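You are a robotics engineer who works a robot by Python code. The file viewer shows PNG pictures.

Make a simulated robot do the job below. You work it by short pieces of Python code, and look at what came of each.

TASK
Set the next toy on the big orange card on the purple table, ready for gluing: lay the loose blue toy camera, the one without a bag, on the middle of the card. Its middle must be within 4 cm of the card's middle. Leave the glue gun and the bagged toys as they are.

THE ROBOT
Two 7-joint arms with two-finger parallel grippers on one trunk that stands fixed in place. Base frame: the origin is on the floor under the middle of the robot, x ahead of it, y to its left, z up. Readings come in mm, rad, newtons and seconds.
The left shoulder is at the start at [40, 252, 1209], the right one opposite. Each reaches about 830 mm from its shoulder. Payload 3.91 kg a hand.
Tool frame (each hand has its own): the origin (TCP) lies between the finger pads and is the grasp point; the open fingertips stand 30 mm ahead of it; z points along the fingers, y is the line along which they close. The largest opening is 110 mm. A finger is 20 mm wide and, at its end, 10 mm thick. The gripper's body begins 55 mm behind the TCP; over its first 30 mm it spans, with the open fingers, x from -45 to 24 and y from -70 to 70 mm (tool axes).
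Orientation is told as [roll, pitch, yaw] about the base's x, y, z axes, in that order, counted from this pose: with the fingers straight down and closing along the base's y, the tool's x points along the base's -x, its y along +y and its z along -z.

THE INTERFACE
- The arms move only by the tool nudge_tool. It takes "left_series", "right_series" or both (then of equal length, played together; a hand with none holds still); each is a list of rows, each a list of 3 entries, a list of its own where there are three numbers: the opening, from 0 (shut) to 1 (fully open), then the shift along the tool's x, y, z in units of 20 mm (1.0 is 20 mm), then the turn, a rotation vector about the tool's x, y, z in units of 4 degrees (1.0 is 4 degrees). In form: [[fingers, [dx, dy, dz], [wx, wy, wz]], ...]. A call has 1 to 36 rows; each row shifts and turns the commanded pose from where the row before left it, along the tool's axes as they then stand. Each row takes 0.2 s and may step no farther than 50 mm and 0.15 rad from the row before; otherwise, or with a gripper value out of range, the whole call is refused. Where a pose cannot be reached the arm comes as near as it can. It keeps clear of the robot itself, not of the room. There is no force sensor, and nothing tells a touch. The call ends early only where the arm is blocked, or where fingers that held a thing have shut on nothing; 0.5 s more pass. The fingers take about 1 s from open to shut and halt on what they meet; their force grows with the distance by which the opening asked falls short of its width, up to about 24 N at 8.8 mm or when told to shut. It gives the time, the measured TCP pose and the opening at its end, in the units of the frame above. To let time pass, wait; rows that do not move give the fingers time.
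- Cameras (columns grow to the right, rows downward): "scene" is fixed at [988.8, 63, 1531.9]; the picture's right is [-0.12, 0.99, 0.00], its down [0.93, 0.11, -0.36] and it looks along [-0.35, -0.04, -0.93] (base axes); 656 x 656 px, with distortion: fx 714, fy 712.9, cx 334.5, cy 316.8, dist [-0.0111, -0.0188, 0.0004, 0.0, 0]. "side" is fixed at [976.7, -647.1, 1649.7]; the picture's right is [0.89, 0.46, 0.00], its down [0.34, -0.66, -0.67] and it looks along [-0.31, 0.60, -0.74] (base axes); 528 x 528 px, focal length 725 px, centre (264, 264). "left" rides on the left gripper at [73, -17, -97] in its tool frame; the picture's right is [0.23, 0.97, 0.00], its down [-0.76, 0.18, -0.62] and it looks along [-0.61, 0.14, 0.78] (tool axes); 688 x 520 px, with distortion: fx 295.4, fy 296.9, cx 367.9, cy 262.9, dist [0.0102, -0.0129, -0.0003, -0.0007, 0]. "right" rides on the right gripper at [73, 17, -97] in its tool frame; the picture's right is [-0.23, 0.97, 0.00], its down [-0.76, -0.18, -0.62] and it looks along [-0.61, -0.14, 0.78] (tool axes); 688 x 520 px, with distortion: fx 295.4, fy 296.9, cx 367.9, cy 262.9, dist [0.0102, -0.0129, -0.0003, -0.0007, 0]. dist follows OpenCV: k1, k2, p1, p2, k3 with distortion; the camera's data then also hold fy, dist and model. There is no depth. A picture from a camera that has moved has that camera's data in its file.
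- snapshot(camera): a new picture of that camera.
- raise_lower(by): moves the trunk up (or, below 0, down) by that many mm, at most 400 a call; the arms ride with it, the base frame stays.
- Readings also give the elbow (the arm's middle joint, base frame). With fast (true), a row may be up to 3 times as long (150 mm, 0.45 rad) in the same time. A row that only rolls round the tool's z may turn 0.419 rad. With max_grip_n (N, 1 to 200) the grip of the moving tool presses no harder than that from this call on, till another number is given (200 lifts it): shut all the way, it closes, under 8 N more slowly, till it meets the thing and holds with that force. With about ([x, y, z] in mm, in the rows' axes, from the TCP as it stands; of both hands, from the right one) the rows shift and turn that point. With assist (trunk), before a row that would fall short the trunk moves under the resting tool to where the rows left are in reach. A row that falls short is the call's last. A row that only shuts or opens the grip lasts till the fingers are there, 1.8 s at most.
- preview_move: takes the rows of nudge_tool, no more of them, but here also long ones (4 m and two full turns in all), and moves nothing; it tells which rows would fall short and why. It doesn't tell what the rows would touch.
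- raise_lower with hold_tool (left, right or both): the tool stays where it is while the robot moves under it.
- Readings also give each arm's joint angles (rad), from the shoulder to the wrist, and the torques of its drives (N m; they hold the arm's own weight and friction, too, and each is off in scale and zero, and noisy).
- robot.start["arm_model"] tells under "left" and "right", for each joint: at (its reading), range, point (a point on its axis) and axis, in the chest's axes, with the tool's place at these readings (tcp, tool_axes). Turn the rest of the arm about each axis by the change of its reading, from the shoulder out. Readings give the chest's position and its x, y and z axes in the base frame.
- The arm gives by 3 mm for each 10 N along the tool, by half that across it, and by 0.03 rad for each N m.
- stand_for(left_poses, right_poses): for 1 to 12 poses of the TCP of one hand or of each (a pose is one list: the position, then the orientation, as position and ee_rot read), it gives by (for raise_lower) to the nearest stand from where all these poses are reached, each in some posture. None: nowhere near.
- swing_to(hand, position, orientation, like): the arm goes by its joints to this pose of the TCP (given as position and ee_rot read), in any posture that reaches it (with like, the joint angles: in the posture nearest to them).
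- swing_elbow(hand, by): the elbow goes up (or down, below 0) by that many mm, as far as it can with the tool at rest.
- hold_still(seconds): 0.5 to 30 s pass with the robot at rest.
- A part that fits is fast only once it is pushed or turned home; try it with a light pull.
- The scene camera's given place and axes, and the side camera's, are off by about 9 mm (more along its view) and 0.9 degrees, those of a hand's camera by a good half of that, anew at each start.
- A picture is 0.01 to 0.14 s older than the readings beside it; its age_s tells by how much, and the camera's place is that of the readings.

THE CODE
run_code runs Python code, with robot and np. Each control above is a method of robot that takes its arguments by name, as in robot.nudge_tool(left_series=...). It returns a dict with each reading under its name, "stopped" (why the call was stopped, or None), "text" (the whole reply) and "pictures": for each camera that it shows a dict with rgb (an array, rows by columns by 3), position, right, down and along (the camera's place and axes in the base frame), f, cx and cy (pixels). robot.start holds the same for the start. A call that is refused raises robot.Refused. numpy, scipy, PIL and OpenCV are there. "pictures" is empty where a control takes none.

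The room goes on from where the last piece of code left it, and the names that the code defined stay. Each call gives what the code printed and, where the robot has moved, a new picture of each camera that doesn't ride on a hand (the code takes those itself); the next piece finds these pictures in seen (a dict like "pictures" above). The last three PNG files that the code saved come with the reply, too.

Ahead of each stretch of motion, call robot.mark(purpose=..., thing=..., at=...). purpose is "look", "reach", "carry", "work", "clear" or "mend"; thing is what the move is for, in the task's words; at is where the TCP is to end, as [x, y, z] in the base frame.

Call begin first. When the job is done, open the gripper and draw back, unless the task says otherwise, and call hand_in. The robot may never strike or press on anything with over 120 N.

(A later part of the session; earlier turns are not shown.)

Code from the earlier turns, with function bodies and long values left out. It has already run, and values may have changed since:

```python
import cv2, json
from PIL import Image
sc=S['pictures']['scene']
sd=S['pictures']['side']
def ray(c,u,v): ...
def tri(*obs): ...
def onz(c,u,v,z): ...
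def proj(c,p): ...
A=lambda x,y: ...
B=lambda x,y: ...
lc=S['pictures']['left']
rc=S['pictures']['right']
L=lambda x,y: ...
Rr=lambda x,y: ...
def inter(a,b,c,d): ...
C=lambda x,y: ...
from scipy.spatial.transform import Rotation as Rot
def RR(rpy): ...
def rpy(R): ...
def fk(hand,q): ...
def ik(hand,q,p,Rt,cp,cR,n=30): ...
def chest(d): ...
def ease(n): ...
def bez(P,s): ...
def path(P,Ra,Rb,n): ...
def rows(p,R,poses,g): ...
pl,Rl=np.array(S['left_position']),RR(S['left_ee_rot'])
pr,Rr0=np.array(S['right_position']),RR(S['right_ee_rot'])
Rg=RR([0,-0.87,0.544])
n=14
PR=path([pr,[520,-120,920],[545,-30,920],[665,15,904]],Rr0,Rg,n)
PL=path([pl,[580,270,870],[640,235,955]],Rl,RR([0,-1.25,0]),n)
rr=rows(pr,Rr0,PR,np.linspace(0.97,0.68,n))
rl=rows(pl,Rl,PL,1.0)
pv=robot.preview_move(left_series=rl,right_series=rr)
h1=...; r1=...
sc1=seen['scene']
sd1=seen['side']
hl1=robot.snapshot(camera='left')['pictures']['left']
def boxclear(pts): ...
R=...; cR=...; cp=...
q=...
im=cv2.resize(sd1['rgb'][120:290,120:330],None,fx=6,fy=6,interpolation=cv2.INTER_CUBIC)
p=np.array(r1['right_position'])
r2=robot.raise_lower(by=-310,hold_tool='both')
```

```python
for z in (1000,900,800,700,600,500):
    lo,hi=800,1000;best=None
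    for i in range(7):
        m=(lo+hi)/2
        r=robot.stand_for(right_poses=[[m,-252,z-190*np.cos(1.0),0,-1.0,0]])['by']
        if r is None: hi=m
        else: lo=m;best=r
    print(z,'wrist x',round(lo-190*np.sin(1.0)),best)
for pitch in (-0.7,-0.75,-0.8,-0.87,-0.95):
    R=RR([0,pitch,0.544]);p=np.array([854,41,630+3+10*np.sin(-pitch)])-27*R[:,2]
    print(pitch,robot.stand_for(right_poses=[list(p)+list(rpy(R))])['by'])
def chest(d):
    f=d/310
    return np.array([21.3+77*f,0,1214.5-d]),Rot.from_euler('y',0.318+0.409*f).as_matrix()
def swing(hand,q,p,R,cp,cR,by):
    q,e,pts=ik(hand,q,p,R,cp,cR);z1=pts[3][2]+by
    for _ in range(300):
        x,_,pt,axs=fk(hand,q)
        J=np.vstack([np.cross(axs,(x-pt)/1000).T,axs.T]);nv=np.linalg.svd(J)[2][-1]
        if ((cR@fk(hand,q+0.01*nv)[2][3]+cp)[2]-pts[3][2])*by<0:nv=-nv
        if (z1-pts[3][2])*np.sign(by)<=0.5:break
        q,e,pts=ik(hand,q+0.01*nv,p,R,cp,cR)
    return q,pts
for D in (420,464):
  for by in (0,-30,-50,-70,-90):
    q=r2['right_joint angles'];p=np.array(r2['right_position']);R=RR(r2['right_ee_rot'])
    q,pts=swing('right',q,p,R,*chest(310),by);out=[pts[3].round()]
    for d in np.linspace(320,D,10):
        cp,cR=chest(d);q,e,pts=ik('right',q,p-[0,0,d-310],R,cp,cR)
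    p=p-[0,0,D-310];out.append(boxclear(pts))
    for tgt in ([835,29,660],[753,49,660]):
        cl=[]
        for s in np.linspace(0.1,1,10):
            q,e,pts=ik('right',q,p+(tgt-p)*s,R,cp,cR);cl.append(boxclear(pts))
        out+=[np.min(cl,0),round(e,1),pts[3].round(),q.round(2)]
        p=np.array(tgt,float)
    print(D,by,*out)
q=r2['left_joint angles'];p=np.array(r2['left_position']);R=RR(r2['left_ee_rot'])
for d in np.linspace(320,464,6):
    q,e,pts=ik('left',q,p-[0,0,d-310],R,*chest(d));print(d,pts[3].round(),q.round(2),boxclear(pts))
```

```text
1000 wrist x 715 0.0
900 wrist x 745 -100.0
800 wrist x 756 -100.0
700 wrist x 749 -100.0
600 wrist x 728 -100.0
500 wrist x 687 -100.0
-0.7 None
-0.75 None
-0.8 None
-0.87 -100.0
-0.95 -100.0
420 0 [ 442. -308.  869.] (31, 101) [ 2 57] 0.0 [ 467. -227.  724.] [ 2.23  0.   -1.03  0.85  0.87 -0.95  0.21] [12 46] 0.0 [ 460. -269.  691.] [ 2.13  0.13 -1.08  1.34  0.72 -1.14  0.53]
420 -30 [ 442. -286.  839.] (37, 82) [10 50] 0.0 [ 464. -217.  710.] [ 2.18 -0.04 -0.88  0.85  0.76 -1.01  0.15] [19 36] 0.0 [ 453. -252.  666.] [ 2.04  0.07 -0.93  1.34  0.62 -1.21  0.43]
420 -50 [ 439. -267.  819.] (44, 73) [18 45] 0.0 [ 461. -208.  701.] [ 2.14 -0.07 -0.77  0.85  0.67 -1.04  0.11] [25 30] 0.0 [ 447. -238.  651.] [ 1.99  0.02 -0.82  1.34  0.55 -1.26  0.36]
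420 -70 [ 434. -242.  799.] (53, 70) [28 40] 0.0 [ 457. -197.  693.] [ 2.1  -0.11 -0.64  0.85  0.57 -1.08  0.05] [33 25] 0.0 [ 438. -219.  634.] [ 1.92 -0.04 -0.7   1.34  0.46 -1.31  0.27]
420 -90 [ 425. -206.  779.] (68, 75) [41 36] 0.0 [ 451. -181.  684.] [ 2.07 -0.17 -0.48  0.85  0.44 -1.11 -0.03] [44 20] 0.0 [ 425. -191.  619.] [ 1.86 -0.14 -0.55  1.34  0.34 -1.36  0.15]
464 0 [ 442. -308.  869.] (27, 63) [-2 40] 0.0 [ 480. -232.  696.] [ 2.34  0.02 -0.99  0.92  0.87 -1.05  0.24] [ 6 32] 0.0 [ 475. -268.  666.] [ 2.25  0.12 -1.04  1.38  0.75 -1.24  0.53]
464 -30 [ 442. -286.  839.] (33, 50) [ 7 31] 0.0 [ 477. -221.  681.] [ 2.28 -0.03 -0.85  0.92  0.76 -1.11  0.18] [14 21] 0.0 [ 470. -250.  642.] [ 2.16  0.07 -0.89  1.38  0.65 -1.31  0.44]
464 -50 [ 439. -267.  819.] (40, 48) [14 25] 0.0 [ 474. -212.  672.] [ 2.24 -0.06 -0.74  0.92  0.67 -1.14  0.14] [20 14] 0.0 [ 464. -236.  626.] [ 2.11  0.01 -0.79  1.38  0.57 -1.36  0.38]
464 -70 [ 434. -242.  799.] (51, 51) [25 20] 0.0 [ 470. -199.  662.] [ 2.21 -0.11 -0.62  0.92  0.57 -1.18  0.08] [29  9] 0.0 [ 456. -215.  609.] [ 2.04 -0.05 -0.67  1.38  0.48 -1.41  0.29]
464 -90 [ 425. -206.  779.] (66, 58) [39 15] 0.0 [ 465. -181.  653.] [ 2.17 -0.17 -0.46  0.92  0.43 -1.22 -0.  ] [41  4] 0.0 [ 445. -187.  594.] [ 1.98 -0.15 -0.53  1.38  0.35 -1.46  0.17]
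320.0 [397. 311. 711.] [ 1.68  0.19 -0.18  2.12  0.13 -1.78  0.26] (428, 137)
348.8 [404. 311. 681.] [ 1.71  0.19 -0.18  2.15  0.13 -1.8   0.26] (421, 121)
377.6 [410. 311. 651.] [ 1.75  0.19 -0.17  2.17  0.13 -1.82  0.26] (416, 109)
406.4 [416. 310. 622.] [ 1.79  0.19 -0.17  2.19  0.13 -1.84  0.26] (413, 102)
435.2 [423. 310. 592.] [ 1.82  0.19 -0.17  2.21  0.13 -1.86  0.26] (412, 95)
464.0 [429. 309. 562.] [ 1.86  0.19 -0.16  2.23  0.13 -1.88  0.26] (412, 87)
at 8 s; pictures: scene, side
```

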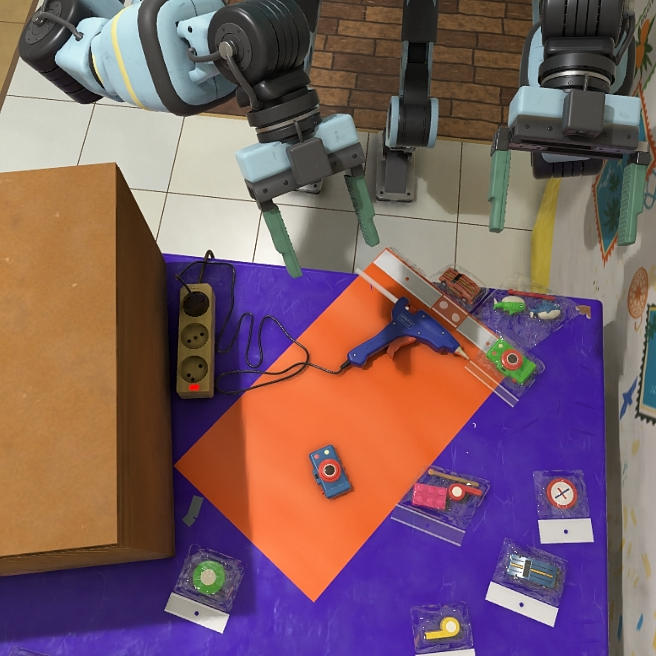

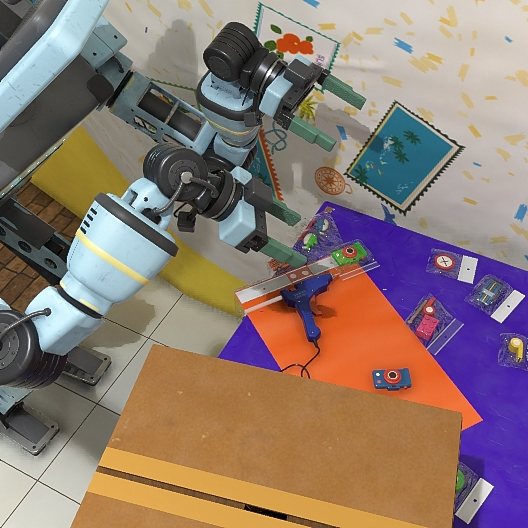

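```python
for D in (370,385,400):
  for by in (-60,-75,-90):
    q=r2['right_joint angles'];p=np.array(r2['right_position']);R=RR(r2['right_ee_rot'])
    q,pts=swing('right',q,p,R,*chest(310),by);out=[pts[3].round()]
    for d in np.linspace(320,D,10):
        cp,cR=chest(d);q,e,pts=ik('right',q,p-[0,0,d-310],R,cp,cR)
    p=p-[0,0,D-310];out.append(boxclear(pts))
    for tgt in ([835,29,658],[753,49,658]):
        cl=[]
        for s in np.linspace(0.1,1,10):
            q,e,pts=ik('right',q,p+(tgt-p)*s,R,cp,cR);cl.append(boxclear(pts))
        out+=[np.min(cl,0),round(np.linalg.norm(pts[5]-pts[1])),pts[3].round(),q.round(2)]
        p=np.array(tgt,float)
    print(D,by,*out)
print(max(np.linalg.norm(np.subtract(*fk('right',[0,0,0,a,0,0,0])[2][[5,1]])) for a in np.linspace(0.04,1,30)))
print('plug',tri(A(128,222),Rr(915,428)),'cable',tri(A(250,140),Rr(950,265)),tri(A(80,168),Rr(862,392)),tri(A(178,92),Rr(874,222)))
```

```text
370 -60 [ 437. -255.  809.] (51, 109) [26 63] 621 [ 443. -194.  738.] [ 2.02 -0.12 -0.73  0.71  0.64 -0.92  0.02] [36 43] 552 [ 422. -230.  674.] [ 1.83 -0.   -0.8   1.26  0.48 -1.16  0.3 ]
370 -75 [ 433. -235.  794.] (59, 104) [34 61] 621 [ 440. -186.  732.] [ 2.   -0.15 -0.63  0.71  0.56 -0.94 -0.02] [41 40] 552 [ 414. -215.  663.] [ 1.78 -0.05 -0.7   1.26  0.41 -1.19  0.22]
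370 -90 [ 425. -206.  779.] (71, 103) [43 58] 621 [ 436. -176.  727.] [ 1.97 -0.19 -0.49  0.71  0.46 -0.96 -0.08] [48 37] 552 [ 404. -194.  652.] [ 1.73 -0.13 -0.57  1.26  0.32 -1.22  0.13]
385 -60 [ 437. -255.  809.] (50, 97) [25 57] 616 [ 447. -198.  724.] [ 2.05 -0.1  -0.73  0.76  0.63 -0.96  0.04] [34 38] 548 [ 428. -230.  664.] [ 1.86 -0.   -0.79  1.29  0.49 -1.2   0.3 ]
385 -75 [ 433. -235.  794.] (58, 93) [33 54] 616 [ 444. -190.  718.] [ 2.02 -0.14 -0.62  0.76  0.55 -0.98 -0.  ] [39 34] 548 [ 420. -215.  652.] [ 1.82 -0.05 -0.69  1.29  0.42 -1.23  0.23]
385 -90 [ 425. -206.  779.] (70, 93) [42 51] 616 [ 440. -178.  712.] [ 2.   -0.18 -0.49  0.76  0.45 -1.01 -0.06] [47 31] 548 [ 410. -194.  641.] [ 1.76 -0.13 -0.57  1.29  0.33 -1.26  0.14]
400 -60 [ 437. -255.  809.] (49, 85) [24 50] 613 [ 452. -200.  711.] [ 2.08 -0.1  -0.72  0.8   0.63 -1.    0.06] [32 33] 544 [ 434. -230.  654.] [ 1.9  -0.   -0.78  1.31  0.49 -1.23  0.31]
400 -75 [ 433. -235.  794.] (57, 82) [32 47] 613 [ 449. -192.  705.] [ 2.05 -0.13 -0.62  0.8   0.55 -1.03  0.01] [37 29] 544 [ 426. -214.  642.] [ 1.85 -0.06 -0.68  1.31  0.42 -1.27  0.24]
400 -90 [ 425. -206.  779.] (69, 84) [41 44] 613 [ 444. -180.  699.] [ 2.02 -0.18 -0.49  0.8   0.44 -1.06 -0.05] [45 26] 544 [ 416. -193.  631.] [ 1.8  -0.13 -0.56  1.31  0.33 -1.3   0.14]
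642.831388561539
plug (array([ 662.1, -163.3,  690. ]), [5.0, 5.0]) cable (array([ 593.2, -128.4,  633.8]), [3.6, 3.6]) (array([ 636.1, -190.8,  682.2]), [4.8, 4.8]) (array([ 564.7, -168.5,  618.3]), [2.2, 2.2])
at 8 s; pictures: none, as the robot has not moved
```

```python
robot.mark(purpose='reach',thing='loose blue toy camera',at=[666,14,828])
r3=robot.swing_elbow(hand='right',by=-85);print(r3['text'])
if r3['stopped'] is None:
    r4=robot.raise_lower(by=-75);print(r4['text'])
    h2=robot.snapshot(camera='right')['pictures']['right']
    Image.fromarray(h2['rgb']).resize((1376,1040),Image.LANCZOS).save('a.png')
```

```text
clock: 9.9
left_position: [639.3, 236.6, 954.6]
left_ee_rot: [0.003, -1.253, -0.003]
left_finger_gap: 110.3
left_joint angles: [1.672, 0.194, -0.182, 2.119, 0.127, -1.777, 0.258]
left_joint torques: [16.17, 0.73, 2.11, 3.06, -0.26, 0.88, 0.01]
left_elbow: [393.6, 310.3, 722.6]
right_position: [665.1, 14.2, 903.4]
right_ee_rot: [-0.004, -0.869, 0.549]
right_finger_gap: 74.5
right_joint angles: [1.894, -0.066, -0.524, 1.611, 0.485, -1.728, 0.286]
right_joint torques: [20.54, -1.72, 3.69, 3.73, -0.16, 1.03, -0.02]
right_elbow: [428.1, -212.7, 784.1]
trunk travel left (down, up): [-154.0, 360.0]
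chest position: [99.3, -1.0, 903.6]
chest axes: [[0.7465, 0.0, -0.6654], [0.0, 1.0, 0.0], [0.6654, 0.0, 0.7465]]
clock: 11.4
left_position: [638.5, 235.7, 882.2]
left_ee_rot: [0.001, -1.255, -0.003]
left_finger_gap: 110.3
left_joint angles: [1.752, 0.154, -0.148, 2.19, 0.105, -1.866, 0.218]
left_joint torques: [15.57, 1.43, 1.49, 2.52, -0.25, 0.93, 0.07]
left_elbow: [423.1, 297.3, 640.0]
right_position: [666.1, 13.7, 830.1]
right_ee_rot: [-0.004, -0.871, 0.547]
right_finger_gap: 74.5
right_joint angles: [1.927, -0.127, -0.464, 1.698, 0.412, -1.829, 0.26]
right_joint torques: [18.69, -1.84, 3.98, 2.59, -0.18, 1.01, -0.17]
right_elbow: [447.3, -198.4, 689.8]
trunk travel left (down, up): [-79.0, 435.0]
chest position: [124.3, -0.9, 822.9]
chest axes: [[0.6959, 0.0, -0.7182], [0.0, 1.0, 0.0], [0.7182, 0.0, 0.6959]]
at 11 s; pictures: scene, side, a.png
```

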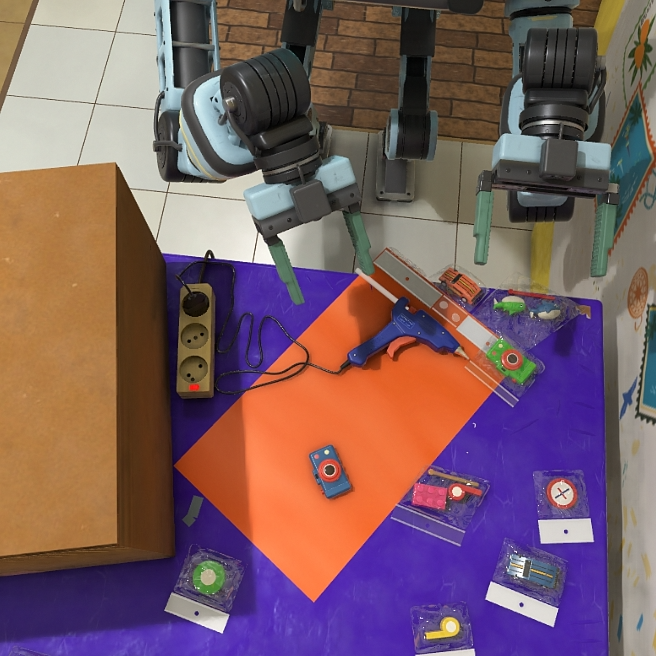

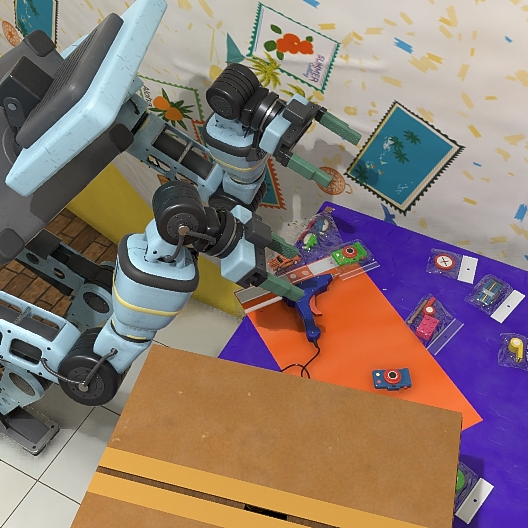

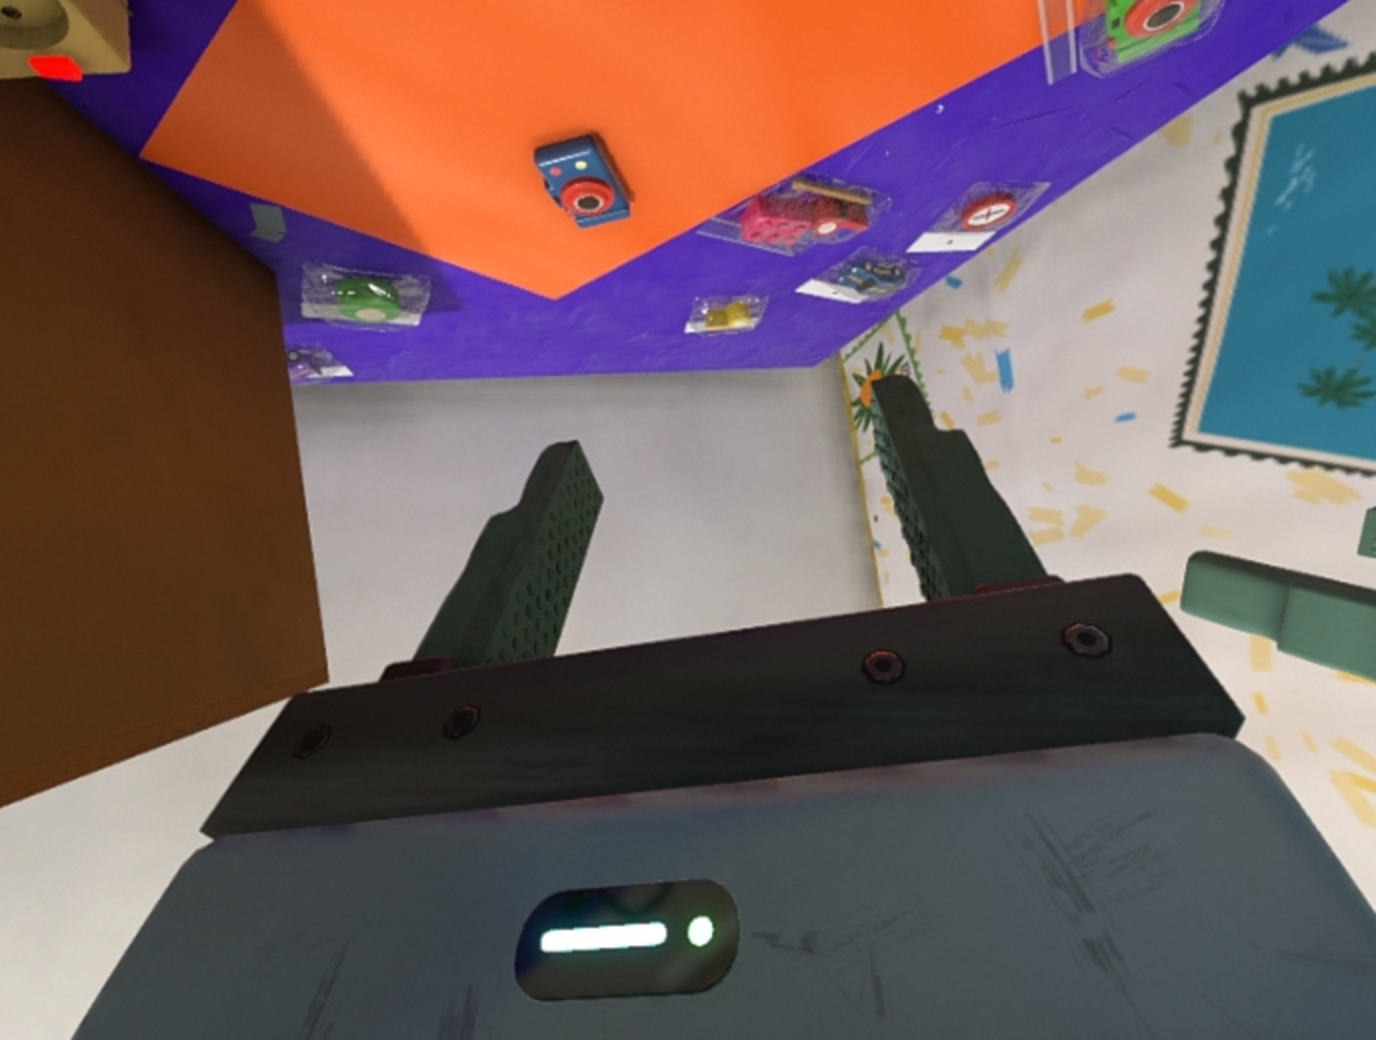

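```python
sc2=seen['scene'];sd2=seen['side']
from scipy.optimize import least_squares
H=lambda h,x,y:(h,x/2-.25,y/2-.25)
for c,nm in((sc,'scene'),(sc1,'scene'),(sc2,'scene'),(sd,'side'),(sd1,'side'),(sd2,'side'),(rc,'right'),(h1,'right'),(h2,'right'),(lc,'left'),(hl1,'left')):c['name']=nm
Dd=lambda x,y:(sd,360+x/16-.47,350+y/16-.47)
OBS={
'T_near':[A(710,81),B(137,408),L(287,219),Rr(1362,53)],
'T_far':[A(492,1147),B(1132,919),H(h1,543,213),H(h2,555,299)],
'T_left':[A(72,738),Rr(914,587),H(h1,131,10),H(h2,139,156)],
'hole':[A(771,177),B(257,395),L(367,321)],
'lens':[C(478,481),Dd(523,401),H(h1,568,79),H(h2,587,202)],
'flash':[C(440,266),Dd(286,392),H(h1,560,33),H(h2,581,165)],
'red':[C(320,320),Dd(304,505),H(h1,535,40),H(h2,556,171)],
'compass':[A(1247,935),B(1073,317),H(h1,934,158),H(h2,950,241)],
'carhole':[A(1114,1154),B(1234,465),H(h1,823,218)],
'green':[A(1085,415),B(600,243),L(606,529),H(h2,1166,13)],
'sw':[A(132,502),Rr(937,527),H(h2,56,68)],
'T_speck':[A(974,614),B(738,398),L(546,591),H(h2,941,107)],
'boxfar':[(sc,117,544),(sd,461,412),H(h1,311,565),H(h2,328,681),H(hl1,126,105)],
}
# known points: tool-frame fingertip corners in hand cameras
KN=[]
def known(rd,hand,t,o): KN.append((np.array(rd[hand+'_position'])+RR(rd[hand+'_ee_rot'])@np.array(t,float),o))
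g=37.25
for t,o in(([10,-g,30],(578,440)),([-10,-g,30],(603,496)),([10,g,30],(871,381))):
    print(t,o,proj(h2,np.array(r4['right_position'])+RR(r4['right_ee_rot'])@np.array(t,float))*2+.5)
def zoom(c,box,k,marks=()):
    im=cv2.resize(np.ascontiguousarray(c['rgb'][box[1]:box[3],box[0]:box[2]]),None,fx=k,fy=k,interpolation=cv2.INTER_CUBIC)
    for m in marks:
        u=(proj(c,m)-box[:2]+.5)*k;cv2.circle(im,(int(u[0]),int(u[1])),3,(255,255,0),1)
    return im
def tips(rd,hand):
    g=rd[hand+'_finger_gap']/2
    return [np.array(rd[hand+'_position'])+RR(rd[hand+'_ee_rot'])@np.array([x,s*(g+y),30]) for s in(-1,1) for x in(-10,10) for y in(0,10)]
Image.fromarray(np.vstack([zoom(sc2,(260,240,410,315),8,tips(r4,'right')),zoom(sc2,(465,220,615,295),8,tips(r4,'left'))])).save('a.png')
Image.fromarray(np.vstack([zoom(sd1,(250,195,400,275),8,tips(r1,'right')),zoom(sd1,(250,80,400,160),8,tips(r1,'left'))])).save('b.png')
def corr(c,x):
    M=np.array([c['right'],c['down'],c['along']]).T
    M2=M@Rot.from_rotvec(x[3:]).as_matrix()
    d=dict(c);d.update(position=c['position']+M@x[:3],right=M2[:,0],down=M2[:,1],along=M2[:,2]);return d
NM=['scene','side','right','left']
def BA():
    keys=list(OBS);x0=np.r_[np.zeros(24),630,np.concatenate([tri(*OBS[k])[0] for k in keys])]
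    sg=np.r_[[5,5,8,.009,.009,.009]*2,[3,3,4,.005,.005,.005]*2]
    def f(x):
        cam=lambda c:corr(c,x[6*NM.index(c['name']):][:6])
        e=list(x[:24]/sg)
        for i,k in enumerate(keys):
            p=x[25+3*i:28+3*i]
            for c,u,v in OBS[k]:e+=list((proj(cam(c),p)-[u,v])/(0.5 if c['name'] in NM[:2] else 0.8))
            if k.startswith('T_'):e.append((p[2]-x[24])/0.7)
        for p,(c,u,v) in KN:e+=list((proj(cam(c),p)-[u,v])/(1.2 if c['name'] in NM[:2] else 2))
        return np.array(e)
    s=least_squares(f,x0,x_scale=np.r_[sg,np.ones(len(x0)-24)*3]);x=s.x
    sdv=np.sqrt(np.diag(np.linalg.inv(s.jac.T@s.jac)))
    print('chi2',2*s.cost,len(s.fun)-len(x),'max',abs(s.fun).max(),'table',x[24],sdv[24])
    for i,k in enumerate(NM):print(k,x[6*i:6*i+3].round(1),x[6*i+3:6*i+6].round(4))
    PT={k:x[25+3*i:28+3*i] for i,k in enumerate(keys)}
    for i,k in enumerate(keys):print(k,PT[k].round(1),sdv[25+3*i:28+3*i].round(1))
    return (lambda c:corr(c,x[6*NM.index(c['name']):][:6])),PT,x[24]
cam,PT,zt=BA()
```

```text
[10, -37.25, 30] (578, 440) [576.56474839 443.53154946]
[-10, -37.25, 30] (603, 496) [605.8777734  507.02947157]
[10, 37.25, 30] (871, 381) [880.4822425  378.85942726]
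chi2 52.2728855730653 64 max 2.514245337110709 table 619.0721201418551 1.4838142293891734
scene [ -7.1  -2.5 -13.3] [-0.0073  0.007   0.0018]
side [ 2.2  2.3 -3.5] [-0.0076 -0.0032 -0.0068]
right [  0.9   3.  -10.1] [ 0.0019 -0.0038 -0.0119]
left [ 5.7  2.6 -1.5] [-0.0021  0.0031  0.0032]
T_near [533.5  84.8 619.7] [1.2 1.8 1.5]
T_far [1016.8   39.3  619. ] [2.3 2.4 1.6]
T_left [ 875.1 -159.2  619. ] [1.9 2.3 1.6]
hole [579.6 117.2 620.3] [1.2 1.9 1.7]
lens [860.   39.6 636.4] [1.8 2.2 1.6]
flash [837.2  33.3 631.2] [1.8 2.1 1.5]
red [844.2  21.3 631.1] [1.8 2.1 1.6]
compass [899.8 341.5 619.7] [2.  2.7 1.7]
carhole [991.3 288.3 620.3] [2.3 2.7 2.1]
green [686.1 264.1 637.8] [1.4 2.2 1.5]
sw [ 778.1 -144.6  654. ] [1.6 2.1 1.6]
T_speck [776.8 221.9 618.6] [1.6 2.3 1.5]
boxfar [ 981.9 -136.3  878.5] [2.  2.3 1.4]
at 11 s; pictures: a.png, b.png
```

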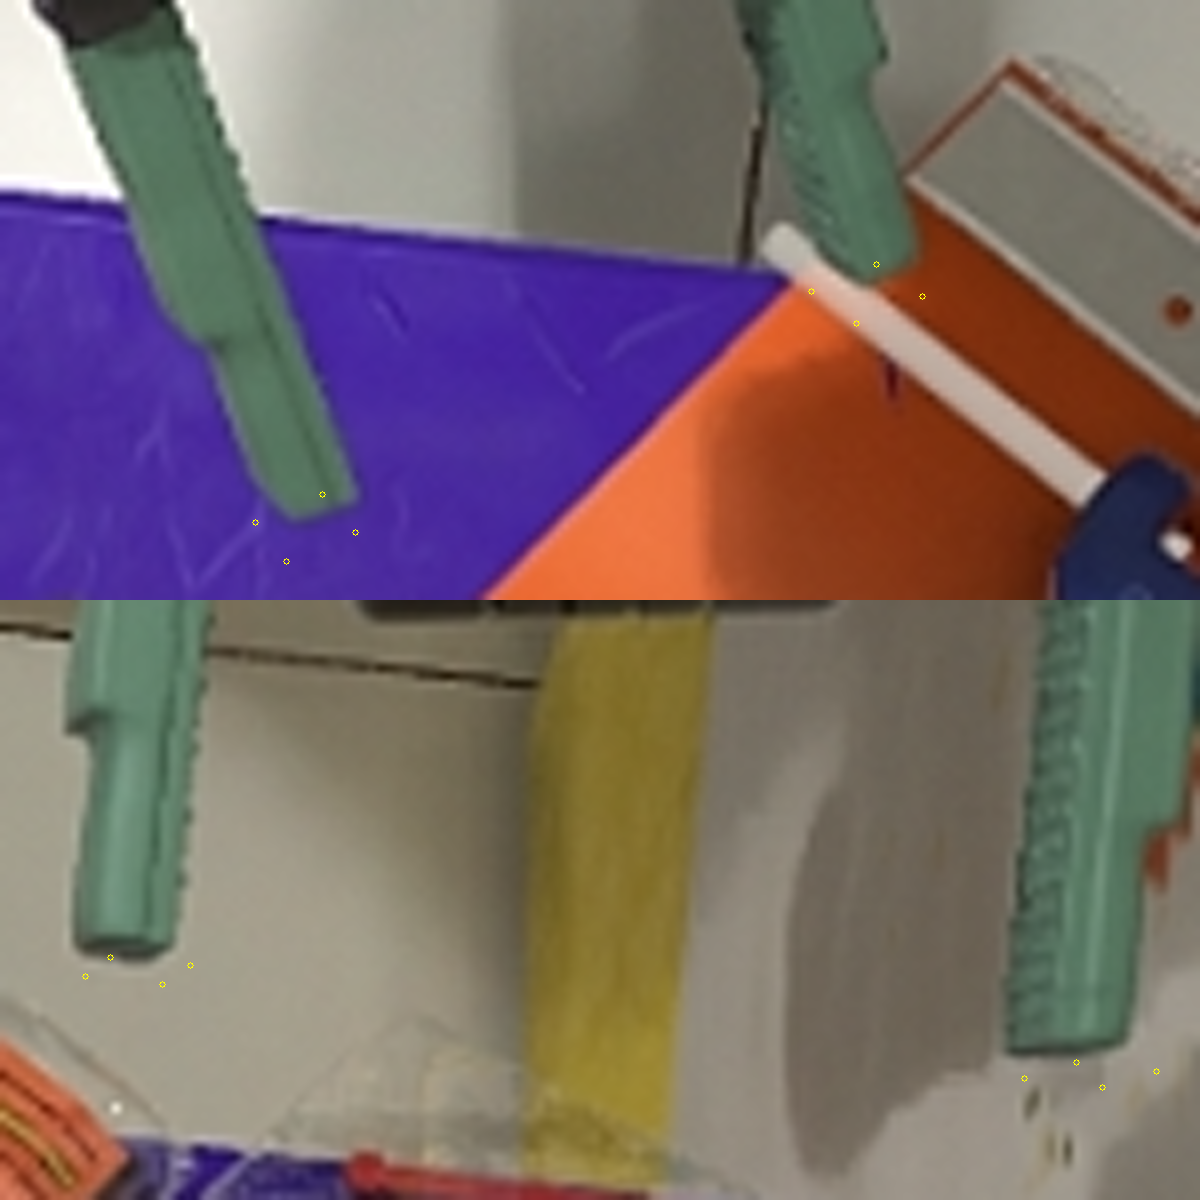

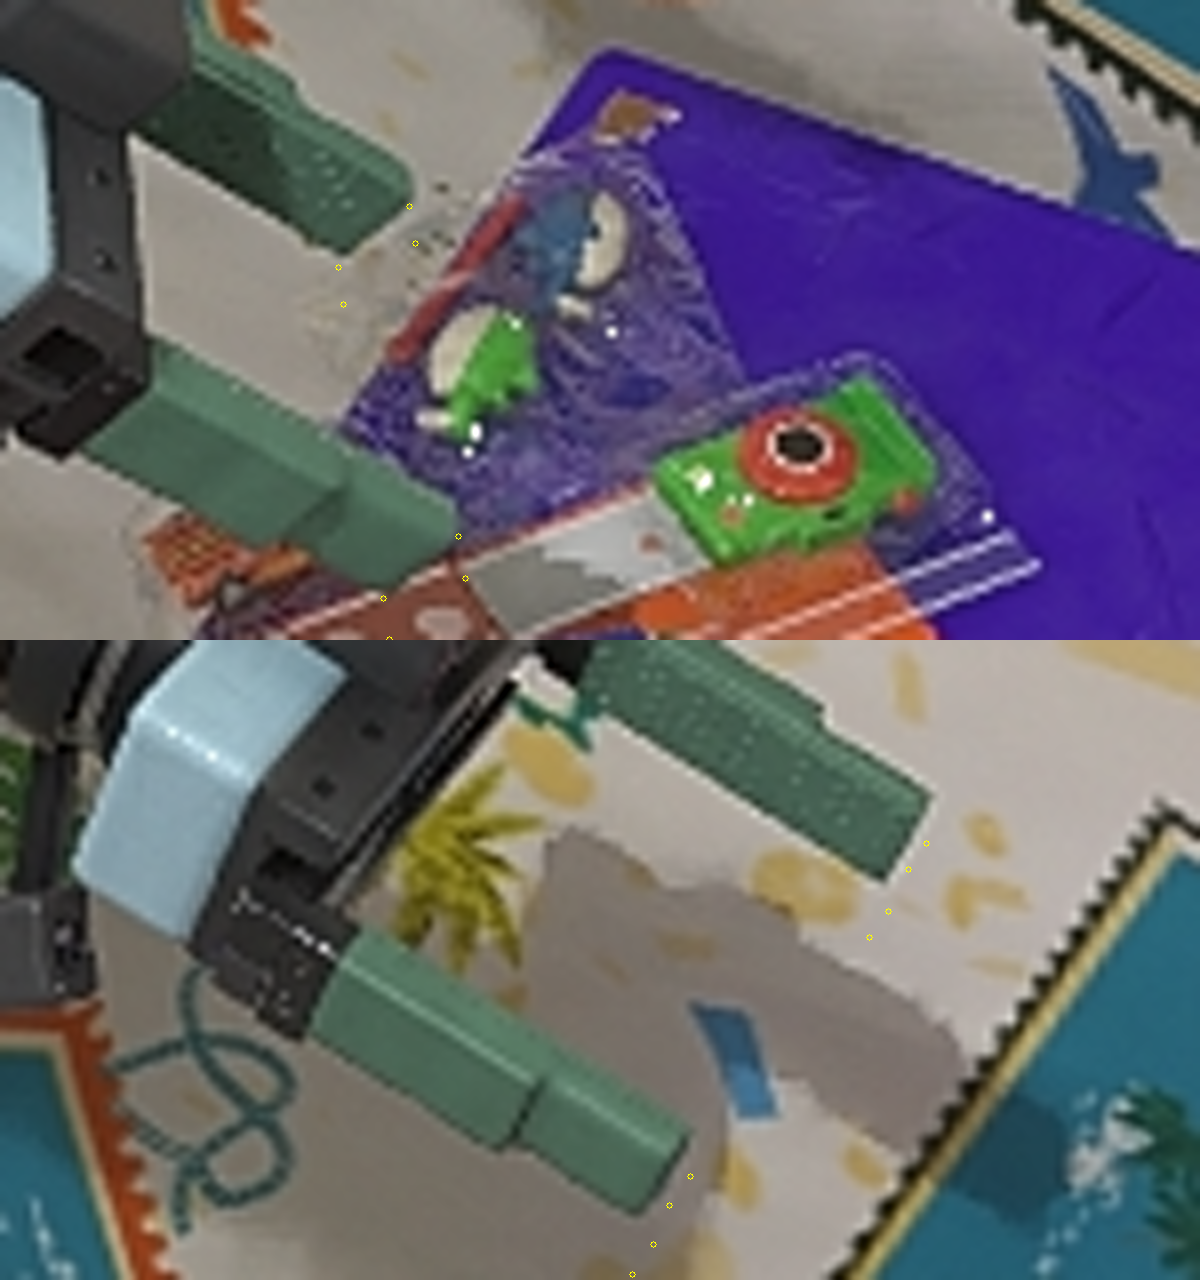

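```python
KN.clear()
Z=lambda c,x0,y0,x,y:(c,x0+x/8-.5,y0+y/8-.5)
known(r4,'right',[0,-42,30],Z(sc2,260,240,309,493));known(r4,'right',[0,42,30],Z(sc2,260,240,870,259))
known(r4,'left',[0,-60,30],Z(sc2,465,220,124,346));known(r4,'left',[0,60,30],Z(sc2,465,220,1068,445))
known(r1,'right',[0,42,30],Z(sd1,250,195,377,213));known(r1,'right',[0,-42,30],Z(sd1,250,195,421,546))
known(r1,'left',[0,60,30],Z(sd1,250,80,907,197));known(r1,'left',[0,-60,30],Z(sd1,250,80,667,534))
for t,o in(([9.5,-g,30],(578,440)),([-9.5,-g,30],(603,496)),([9.5,g,30],(871,381))):known(r4,'right',t,H(h2,*o))
cam,PT,zt=BA()
csc=cam(sc)
P=[onz(csc,*C(*p)[1:],zt+9) for p in((215,285),(505,160),(745,690),(450,815))]
print(np.round(P,1),np.mean(P,0))
for a,b in((0,3),(1,2),(0,1),(3,2)):
    d=P[b]-P[a];print(np.linalg.norm(d),np.arctan2(d[1],d[0]))
print('bump',onz(csc,*C(268,490)[1:],zt+9),onz(csc,*C(335,650)[1:],zt+9),'button',onz(csc,*C(378,745)[1:],zt+7))
mid=(PT['T_near']+PT['T_far'])/2;print('card middle',mid)
print('gun',[onz(csc,*A(*p)[1:],zt+15).round() for p in((592,405),(630,442),(735,260),(622,150),(955,418))])
print('cable',[onz(csc,*A(*p)[1:],zt+3).round() for p in((555,460),(475,425),(250,520))])
```

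```text
chi2 63.78716440421349 86 max 2.4289844785803623 table 618.7737355237971 0.9374598139245698
scene [ -7.7  -0.6 -11.5] [-0.0063  0.009  -0.    ]
side [ 4.8  0.8 -1.6] [-0.0082 -0.0042 -0.0073]
right [ 2.2  2.6 -8.9] [ 0.0018 -0.0032 -0.0121]
left [ 6.3  3.  -0.8] [-0.0024  0.0044  0.0042]
T_near [534.1  86.  619.2] [0.8 0.8 0.9]
T_far [1017.    41.2  618.8] [1.4 1.1 1.1]
T_left [ 875.7 -157.3  618.7] [1.2 1.1 1. ]
hole [580.2 118.5 619.9] [0.9 0.8 1.3]
lens [860.4  41.3 636.3] [1.  0.9 1. ]
flash [837.7  35.  631.1] [1.  0.8 1. ]
red [844.7  23.  630.9] [1.  0.8 1. ]
compass [899.8 342.7 619.7] [1.2 1.2 1.4]
carhole [991.3 289.6 620.3] [1.3 1.3 1.7]
green [686.4 265.4 637.7] [0.8 1.  1. ]
sw [ 778.9 -142.9  653.5] [1.1 0.9 1. ]
T_speck [777.1 223.3 618.4] [0.9 0.9 1. ]
boxfar [ 982.6 -134.4  878.5] [1.1 1.  0.9]
[[841.8  11.4 627.8]
 [824.9  40.5 627.8]
 [877.4  71.9 627.8]
 [893.7  42.7 627.8]] [859.44034306  41.63531734 627.77373552]
60.60143187970376 0.5432538745236054
61.12157053151457 0.5396348912991821
33.623389487951336 2.0950010773156666
33.416238565660336 2.079323701711221
bump [862.55879999  19.69839184 627.77373552] [878.23762062  28.75330837 627.77373552] button [887.1853199   34.36349744 625.77373552]
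card middle [775.54267975  63.58307102 619.03236125]
gun [array([707.,  47., 634.]), array([722.,  66., 634.]), array([630., 105., 634.]), array([581.,  48., 634.]), array([694., 208., 634.])]
cable [array([730.,  34., 622.]), array([718.,  -4., 622.]), array([773., -97., 622.])]
at 11 s; pictures: none, as the robot has not moved
```

```python
toy=np.mean(P,0);yaw=0.542
u=np.array([np.cos(yaw),np.sin(yaw),0]);v=np.array([-u[1],u[0],0]);ez=np.array([0,0,1.])
apex=toy+1*u-1.9*v;apex[2]=zt+1.8
pg=apex-Rg@[10,0,30];pre=pg-18*u+28*ez
print(pg,pre)
cp=np.array(r4['chest position']);cR=np.array(r4['chest axes']).T
p=np.array(r4['right_position']);R=RR(r4['right_ee_rot'])
PP=path([p,[760,10,770],pre],R,Rg,10)
q=r4['right_joint angles']
for a,b in PP+[(pg,Rg)]:
    q,e,pts=ik('right',q,a,b,cp,cR);print(a.round(),round(e,1),pts[3].round(),boxclear(pts))
pv=robot.preview_move(right_series=rows(p,R,PP+[(pg,Rg)],0.68));print(pv['text'])
if pv['text'].startswith('every'):
    robot.mark(purpose='reach',thing='loose blue toy camera',at=[float(x) for x in pre.round()])
    r5=robot.nudge_tool(right_series=rows(p,R,PP,0.68));print(r5['text'])
    h3=robot.snapshot(camera='right')['pictures']['right'];h3['name']='right'
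    Image.fromarray(h3['rgb']).resize((1376,1040),Image.LANCZOS).save('a.png')
    Image.fromarray(zoom(cam(h3),(270,130,470,280),6,[PT[k] for k in('lens','flash','red','T_far')])).save('b.png')
```

```text
[847.17473195  31.99321537 647.56182131] [831.75451545  22.70790854 675.56182131]
[676.  13. 824.] 0.0 [ 446. -199.  691.] (65, 84)
[692.  13. 813.] 0.0 [ 446. -201.  688.] (59, 84)
[711.  13. 799.] 0.0 [ 445. -203.  686.] (52, 83)
[732.  13. 781.] 0.0 [ 444. -204.  684.] (45, 82)
[754.  14. 761.] 0.0 [ 444. -203.  683.] (40, 80)
[776.  16. 741.] 0.0 [ 444. -201.  684.] (37, 75)
[795.  17. 720.] 0.0 [ 444. -198.  686.] (36, 66)
[812.  20. 701.] 0.0 [ 445. -193.  691.] (37, 59)
[824.  21. 686.] 0.0 [ 446. -189.  696.] (38, 55)
[832.  23. 676.] 0.0 [ 447. -185.  700.] (39, 52)
[847.  32. 648.] 0.0 [ 448. -171.  713.] (48, 46)
every row is in reach
clock: 13.8
left_position: [640.4, 236.8, 880.1]
left_ee_rot: [0.001, -1.253, -0.001]
left_finger_gap: 110.3
left_joint angles: [1.749, 0.154, -0.148, 2.19, 0.105, -1.864, 0.218]
left_joint torques: [15.88, 0.78, 1.92, 2.39, -0.14, 0.85, 0.04]
left_elbow: [423.5, 298.3, 641.6]
right_position: [831.6, 23.3, 673.5]
right_ee_rot: [-0.001, -0.871, 0.548]
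right_finger_gap: 74.5
right_joint angles: [1.943, -0.164, -0.463, 0.902, 0.415, -1.119, -0.035]
right_joint torques: [22.14, -1.99, 3.0, 6.42, 0.12, 0.9, -0.03]
right_elbow: [445.2, -185.3, 696.3]
right joints allow a turn about the tool's z of: [1.222, -3.316]
trunk travel left (down, up): [-79.0, 435.0]
chest position: [124.5, -0.9, 822.8]
chest axes: [[0.6957, 0.0, -0.7184], [0.0, 1.0, 0.0], [0.7184, 0.0, 0.6957]]
at 14 s; pictures: scene, side, a.png, b.png
```

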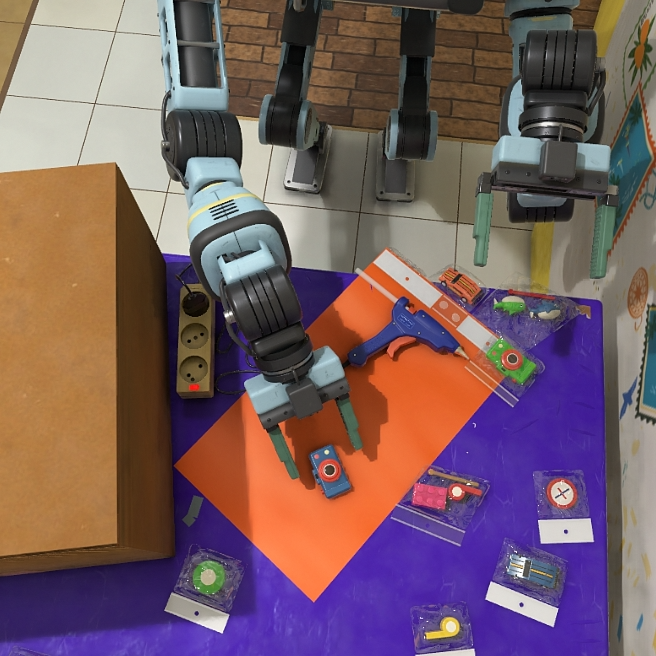

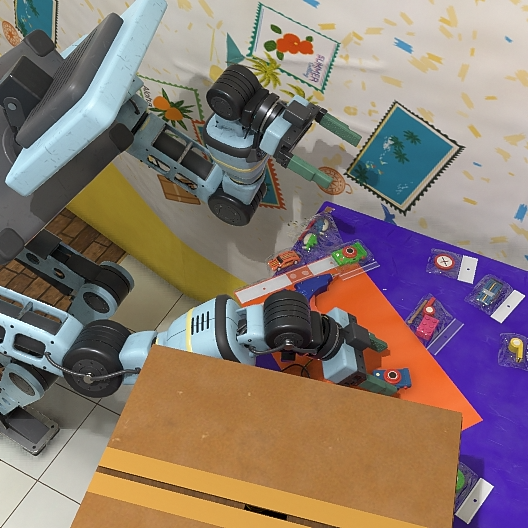

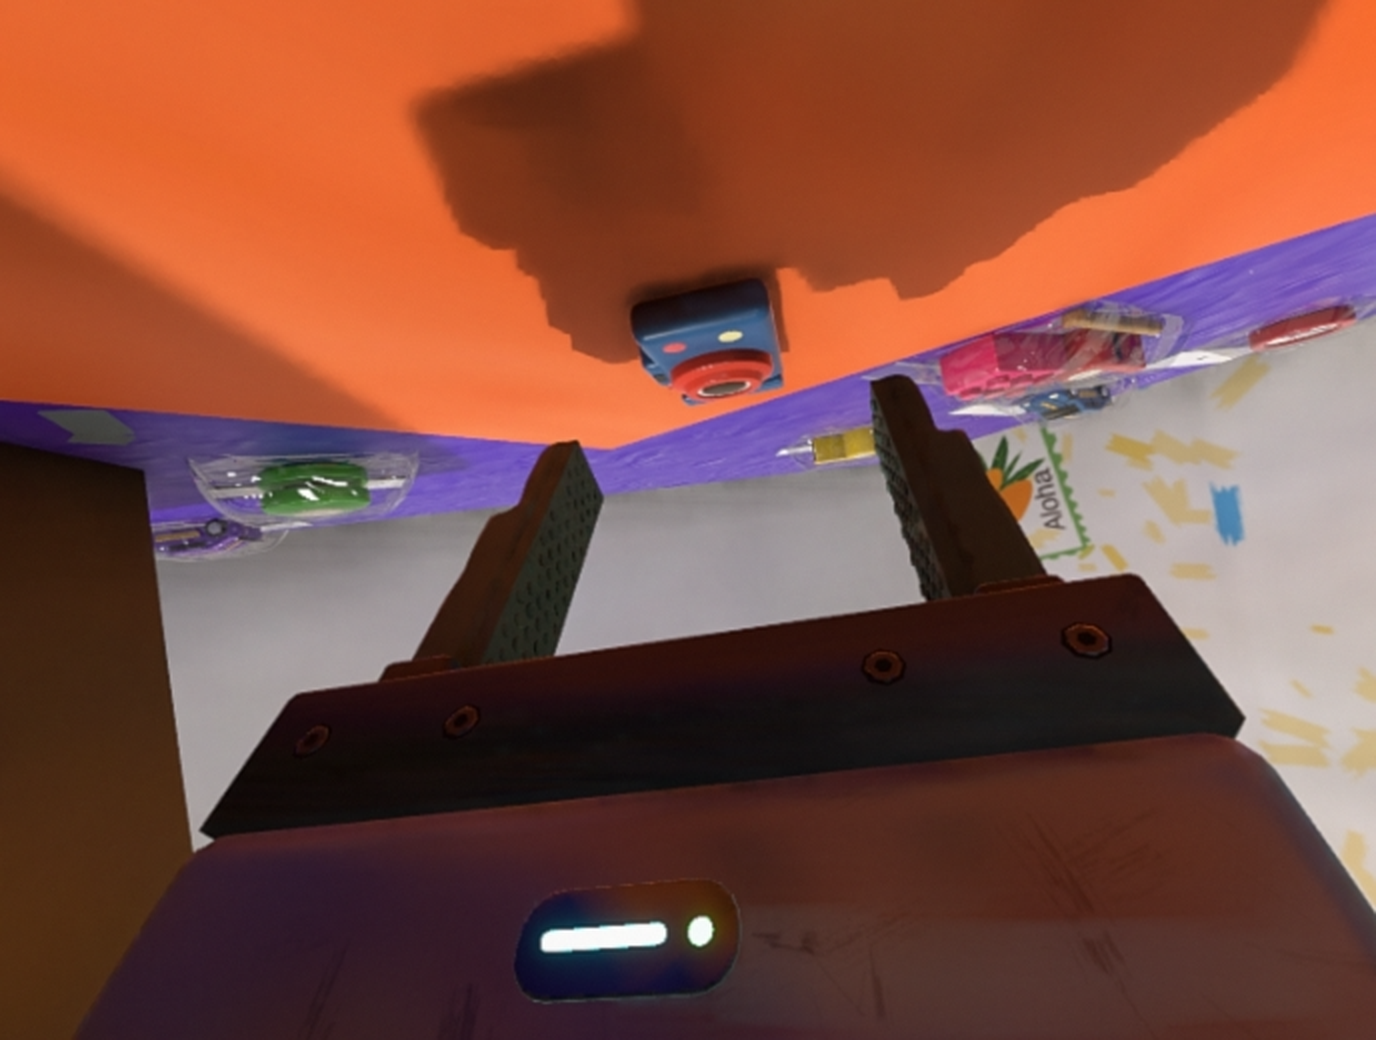

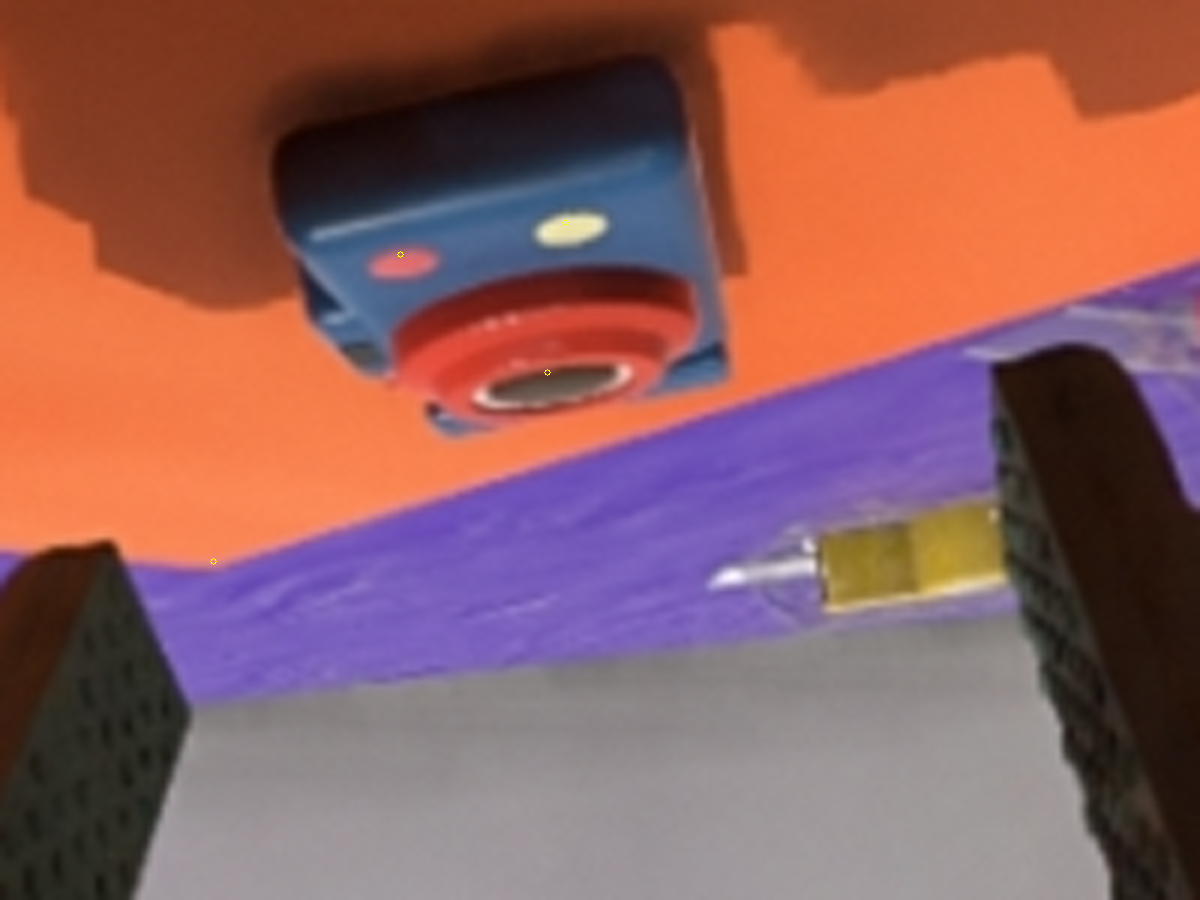

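```python
E=lambda x,y:(h3,270+x/6-.5+1/12,130+y/6-.5+1/12)
OBS['lens'].append(E(553,386));OBS['flash'].append(E(571,229));OBS['red'].append(E(404,263));OBS['T_far'].append(E(214,572))
cam,PT,zt=BA()
ch=cam(h3)
# height of fingertip corners, as this camera sees them, over the card
p5=np.array(r5['right_position']);R5=RR(r5['right_ee_rot'])
for s,px in((-1,(112,541)),(1,(992,366))):
    o,d=ray(ch,*E(*px)[1:]);t=p5+R5@[10,s*37.25,30]
    w=o+d*((t-o)@d);print('tip',t.round(1),w.round(1),w[2]-zt)
# near end face of the toy: bottom and top edge heights
for px in((470,90),(480,195)):
    o,d=ray(ch,*E(*px)[1:]);t=toy-29.5*u;w=o+d*((t-o)@u)/(d@u);print(w.round(1))
print(h3['position'],p5+R5@[73,17,-97])
```

```text
chi2 67.86655245013439 94 max 2.4534214466686297 table 619.6520417149986 0.7829833523112576
scene [ -7.8  -0.5 -10.6] [-0.0061  0.0093 -0.0004]
side [5.1 0.9 0. ] [-0.008  -0.0045 -0.0081]
right [ 1.9  2.2 -8.9] [ 0.0001 -0.0017 -0.0123]
left [ 5.8  3.  -0.7] [-0.0028  0.0048  0.0044]
T_near [534.2  86.  619.9] [0.8 0.7 0.9]
T_far [1016.5   41.4  620.1] [1.3 0.8 0.8]
T_left [ 875.5 -156.7  619.5] [1.2 0.8 0.9]
hole [580.3 118.6 620.4] [0.9 0.8 1.3]
lens [860.1  41.5 637.5] [1.  0.7 0.7]
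flash [837.4  35.2 631.7] [1.  0.7 0.7]
red [844.4  23.2 631.6] [1.  0.7 0.7]
compass [899.3 342.4 620.6] [1.  1.2 1.2]
carhole [990.6 289.3 621.4] [1.2 1.2 1.5]
green [686.3 265.2 638.1] [0.8 0.9 0.9]
sw [ 778.9 -142.4  653.9] [1.1 0.7 1. ]
T_speck [776.8 223.1 619.1] [0.9 0.9 0.8]
boxfar [ 982.2 -133.9  878.8] [1.  0.8 0.8]
tip [8.651e+02 1.000e-01 6.466e+02] [ 8.655e+02 -1.000e-01  6.481e+02] 28.46392806953213
tip [826.3  63.7 646.5] [825.6  65.2 648. ] 28.358832757258938
[833.9  26.9 622. ]
[834.1  26.5 630.3]
[717.4 -23.8 680.4] [719.23529367 -25.25253661 680.11996679]
at 14 s; pictures: none, as the robot has not moved
```

```python
pg=p5+18*u-26*ez-0.5*v
PP=path([p5,pg],R5,R5,4)
robot.mark(purpose='reach',thing='loose blue toy camera',at=[float(x) for x in pg.round()])
rw=rows(p5,R5,PP,[0.65,0.61,0.57,0.53])+[[0.0,[0,0,0],[0,0,0]]]
r6=robot.nudge_tool(right_series=rw,max_grip_n=12);print(r6['text'])
h4=robot.snapshot(camera='right')['pictures']['right'];h4['name']='right'
Image.fromarray(zoom(h4,(250,140,490,320),5)).save('a.png')
```

```text
clock: 16.2
left_position: [640.3, 236.8, 880.1]
left_ee_rot: [0.001, -1.253, -0.001]
left_finger_gap: 110.3
left_joint angles: [1.749, 0.154, -0.148, 2.19, 0.105, -1.864, 0.218]
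left_joint torques: [16.17, 0.89, 2.03, 2.55, -0.19, 0.86, 0.1]
left_elbow: [423.5, 298.3, 641.6]
right_position: [846.0, 31.9, 647.3]
right_ee_rot: [0.002, -0.868, 0.546]
right_finger_gap: 36.9
right_joint angles: [1.988, -0.208, -0.454, 0.7, 0.431, -0.988, -0.087]
right_joint torques: [20.91, -3.21, 2.1, 4.93, 0.37, 0.34, -0.06]
right_elbow: [450.4, -169.0, 711.1]
right joints allow a turn about the tool's z of: [1.222, -3.142]
trunk travel left (down, up): [-79.0, 435.0]
chest position: [124.5, -0.9, 822.9]
chest axes: [[0.6958, 0.0, -0.7183], [0.0, 1.0, 0.0], [0.7183, 0.0, 0.6958]]
at 16 s; pictures: scene, side, a.png
```

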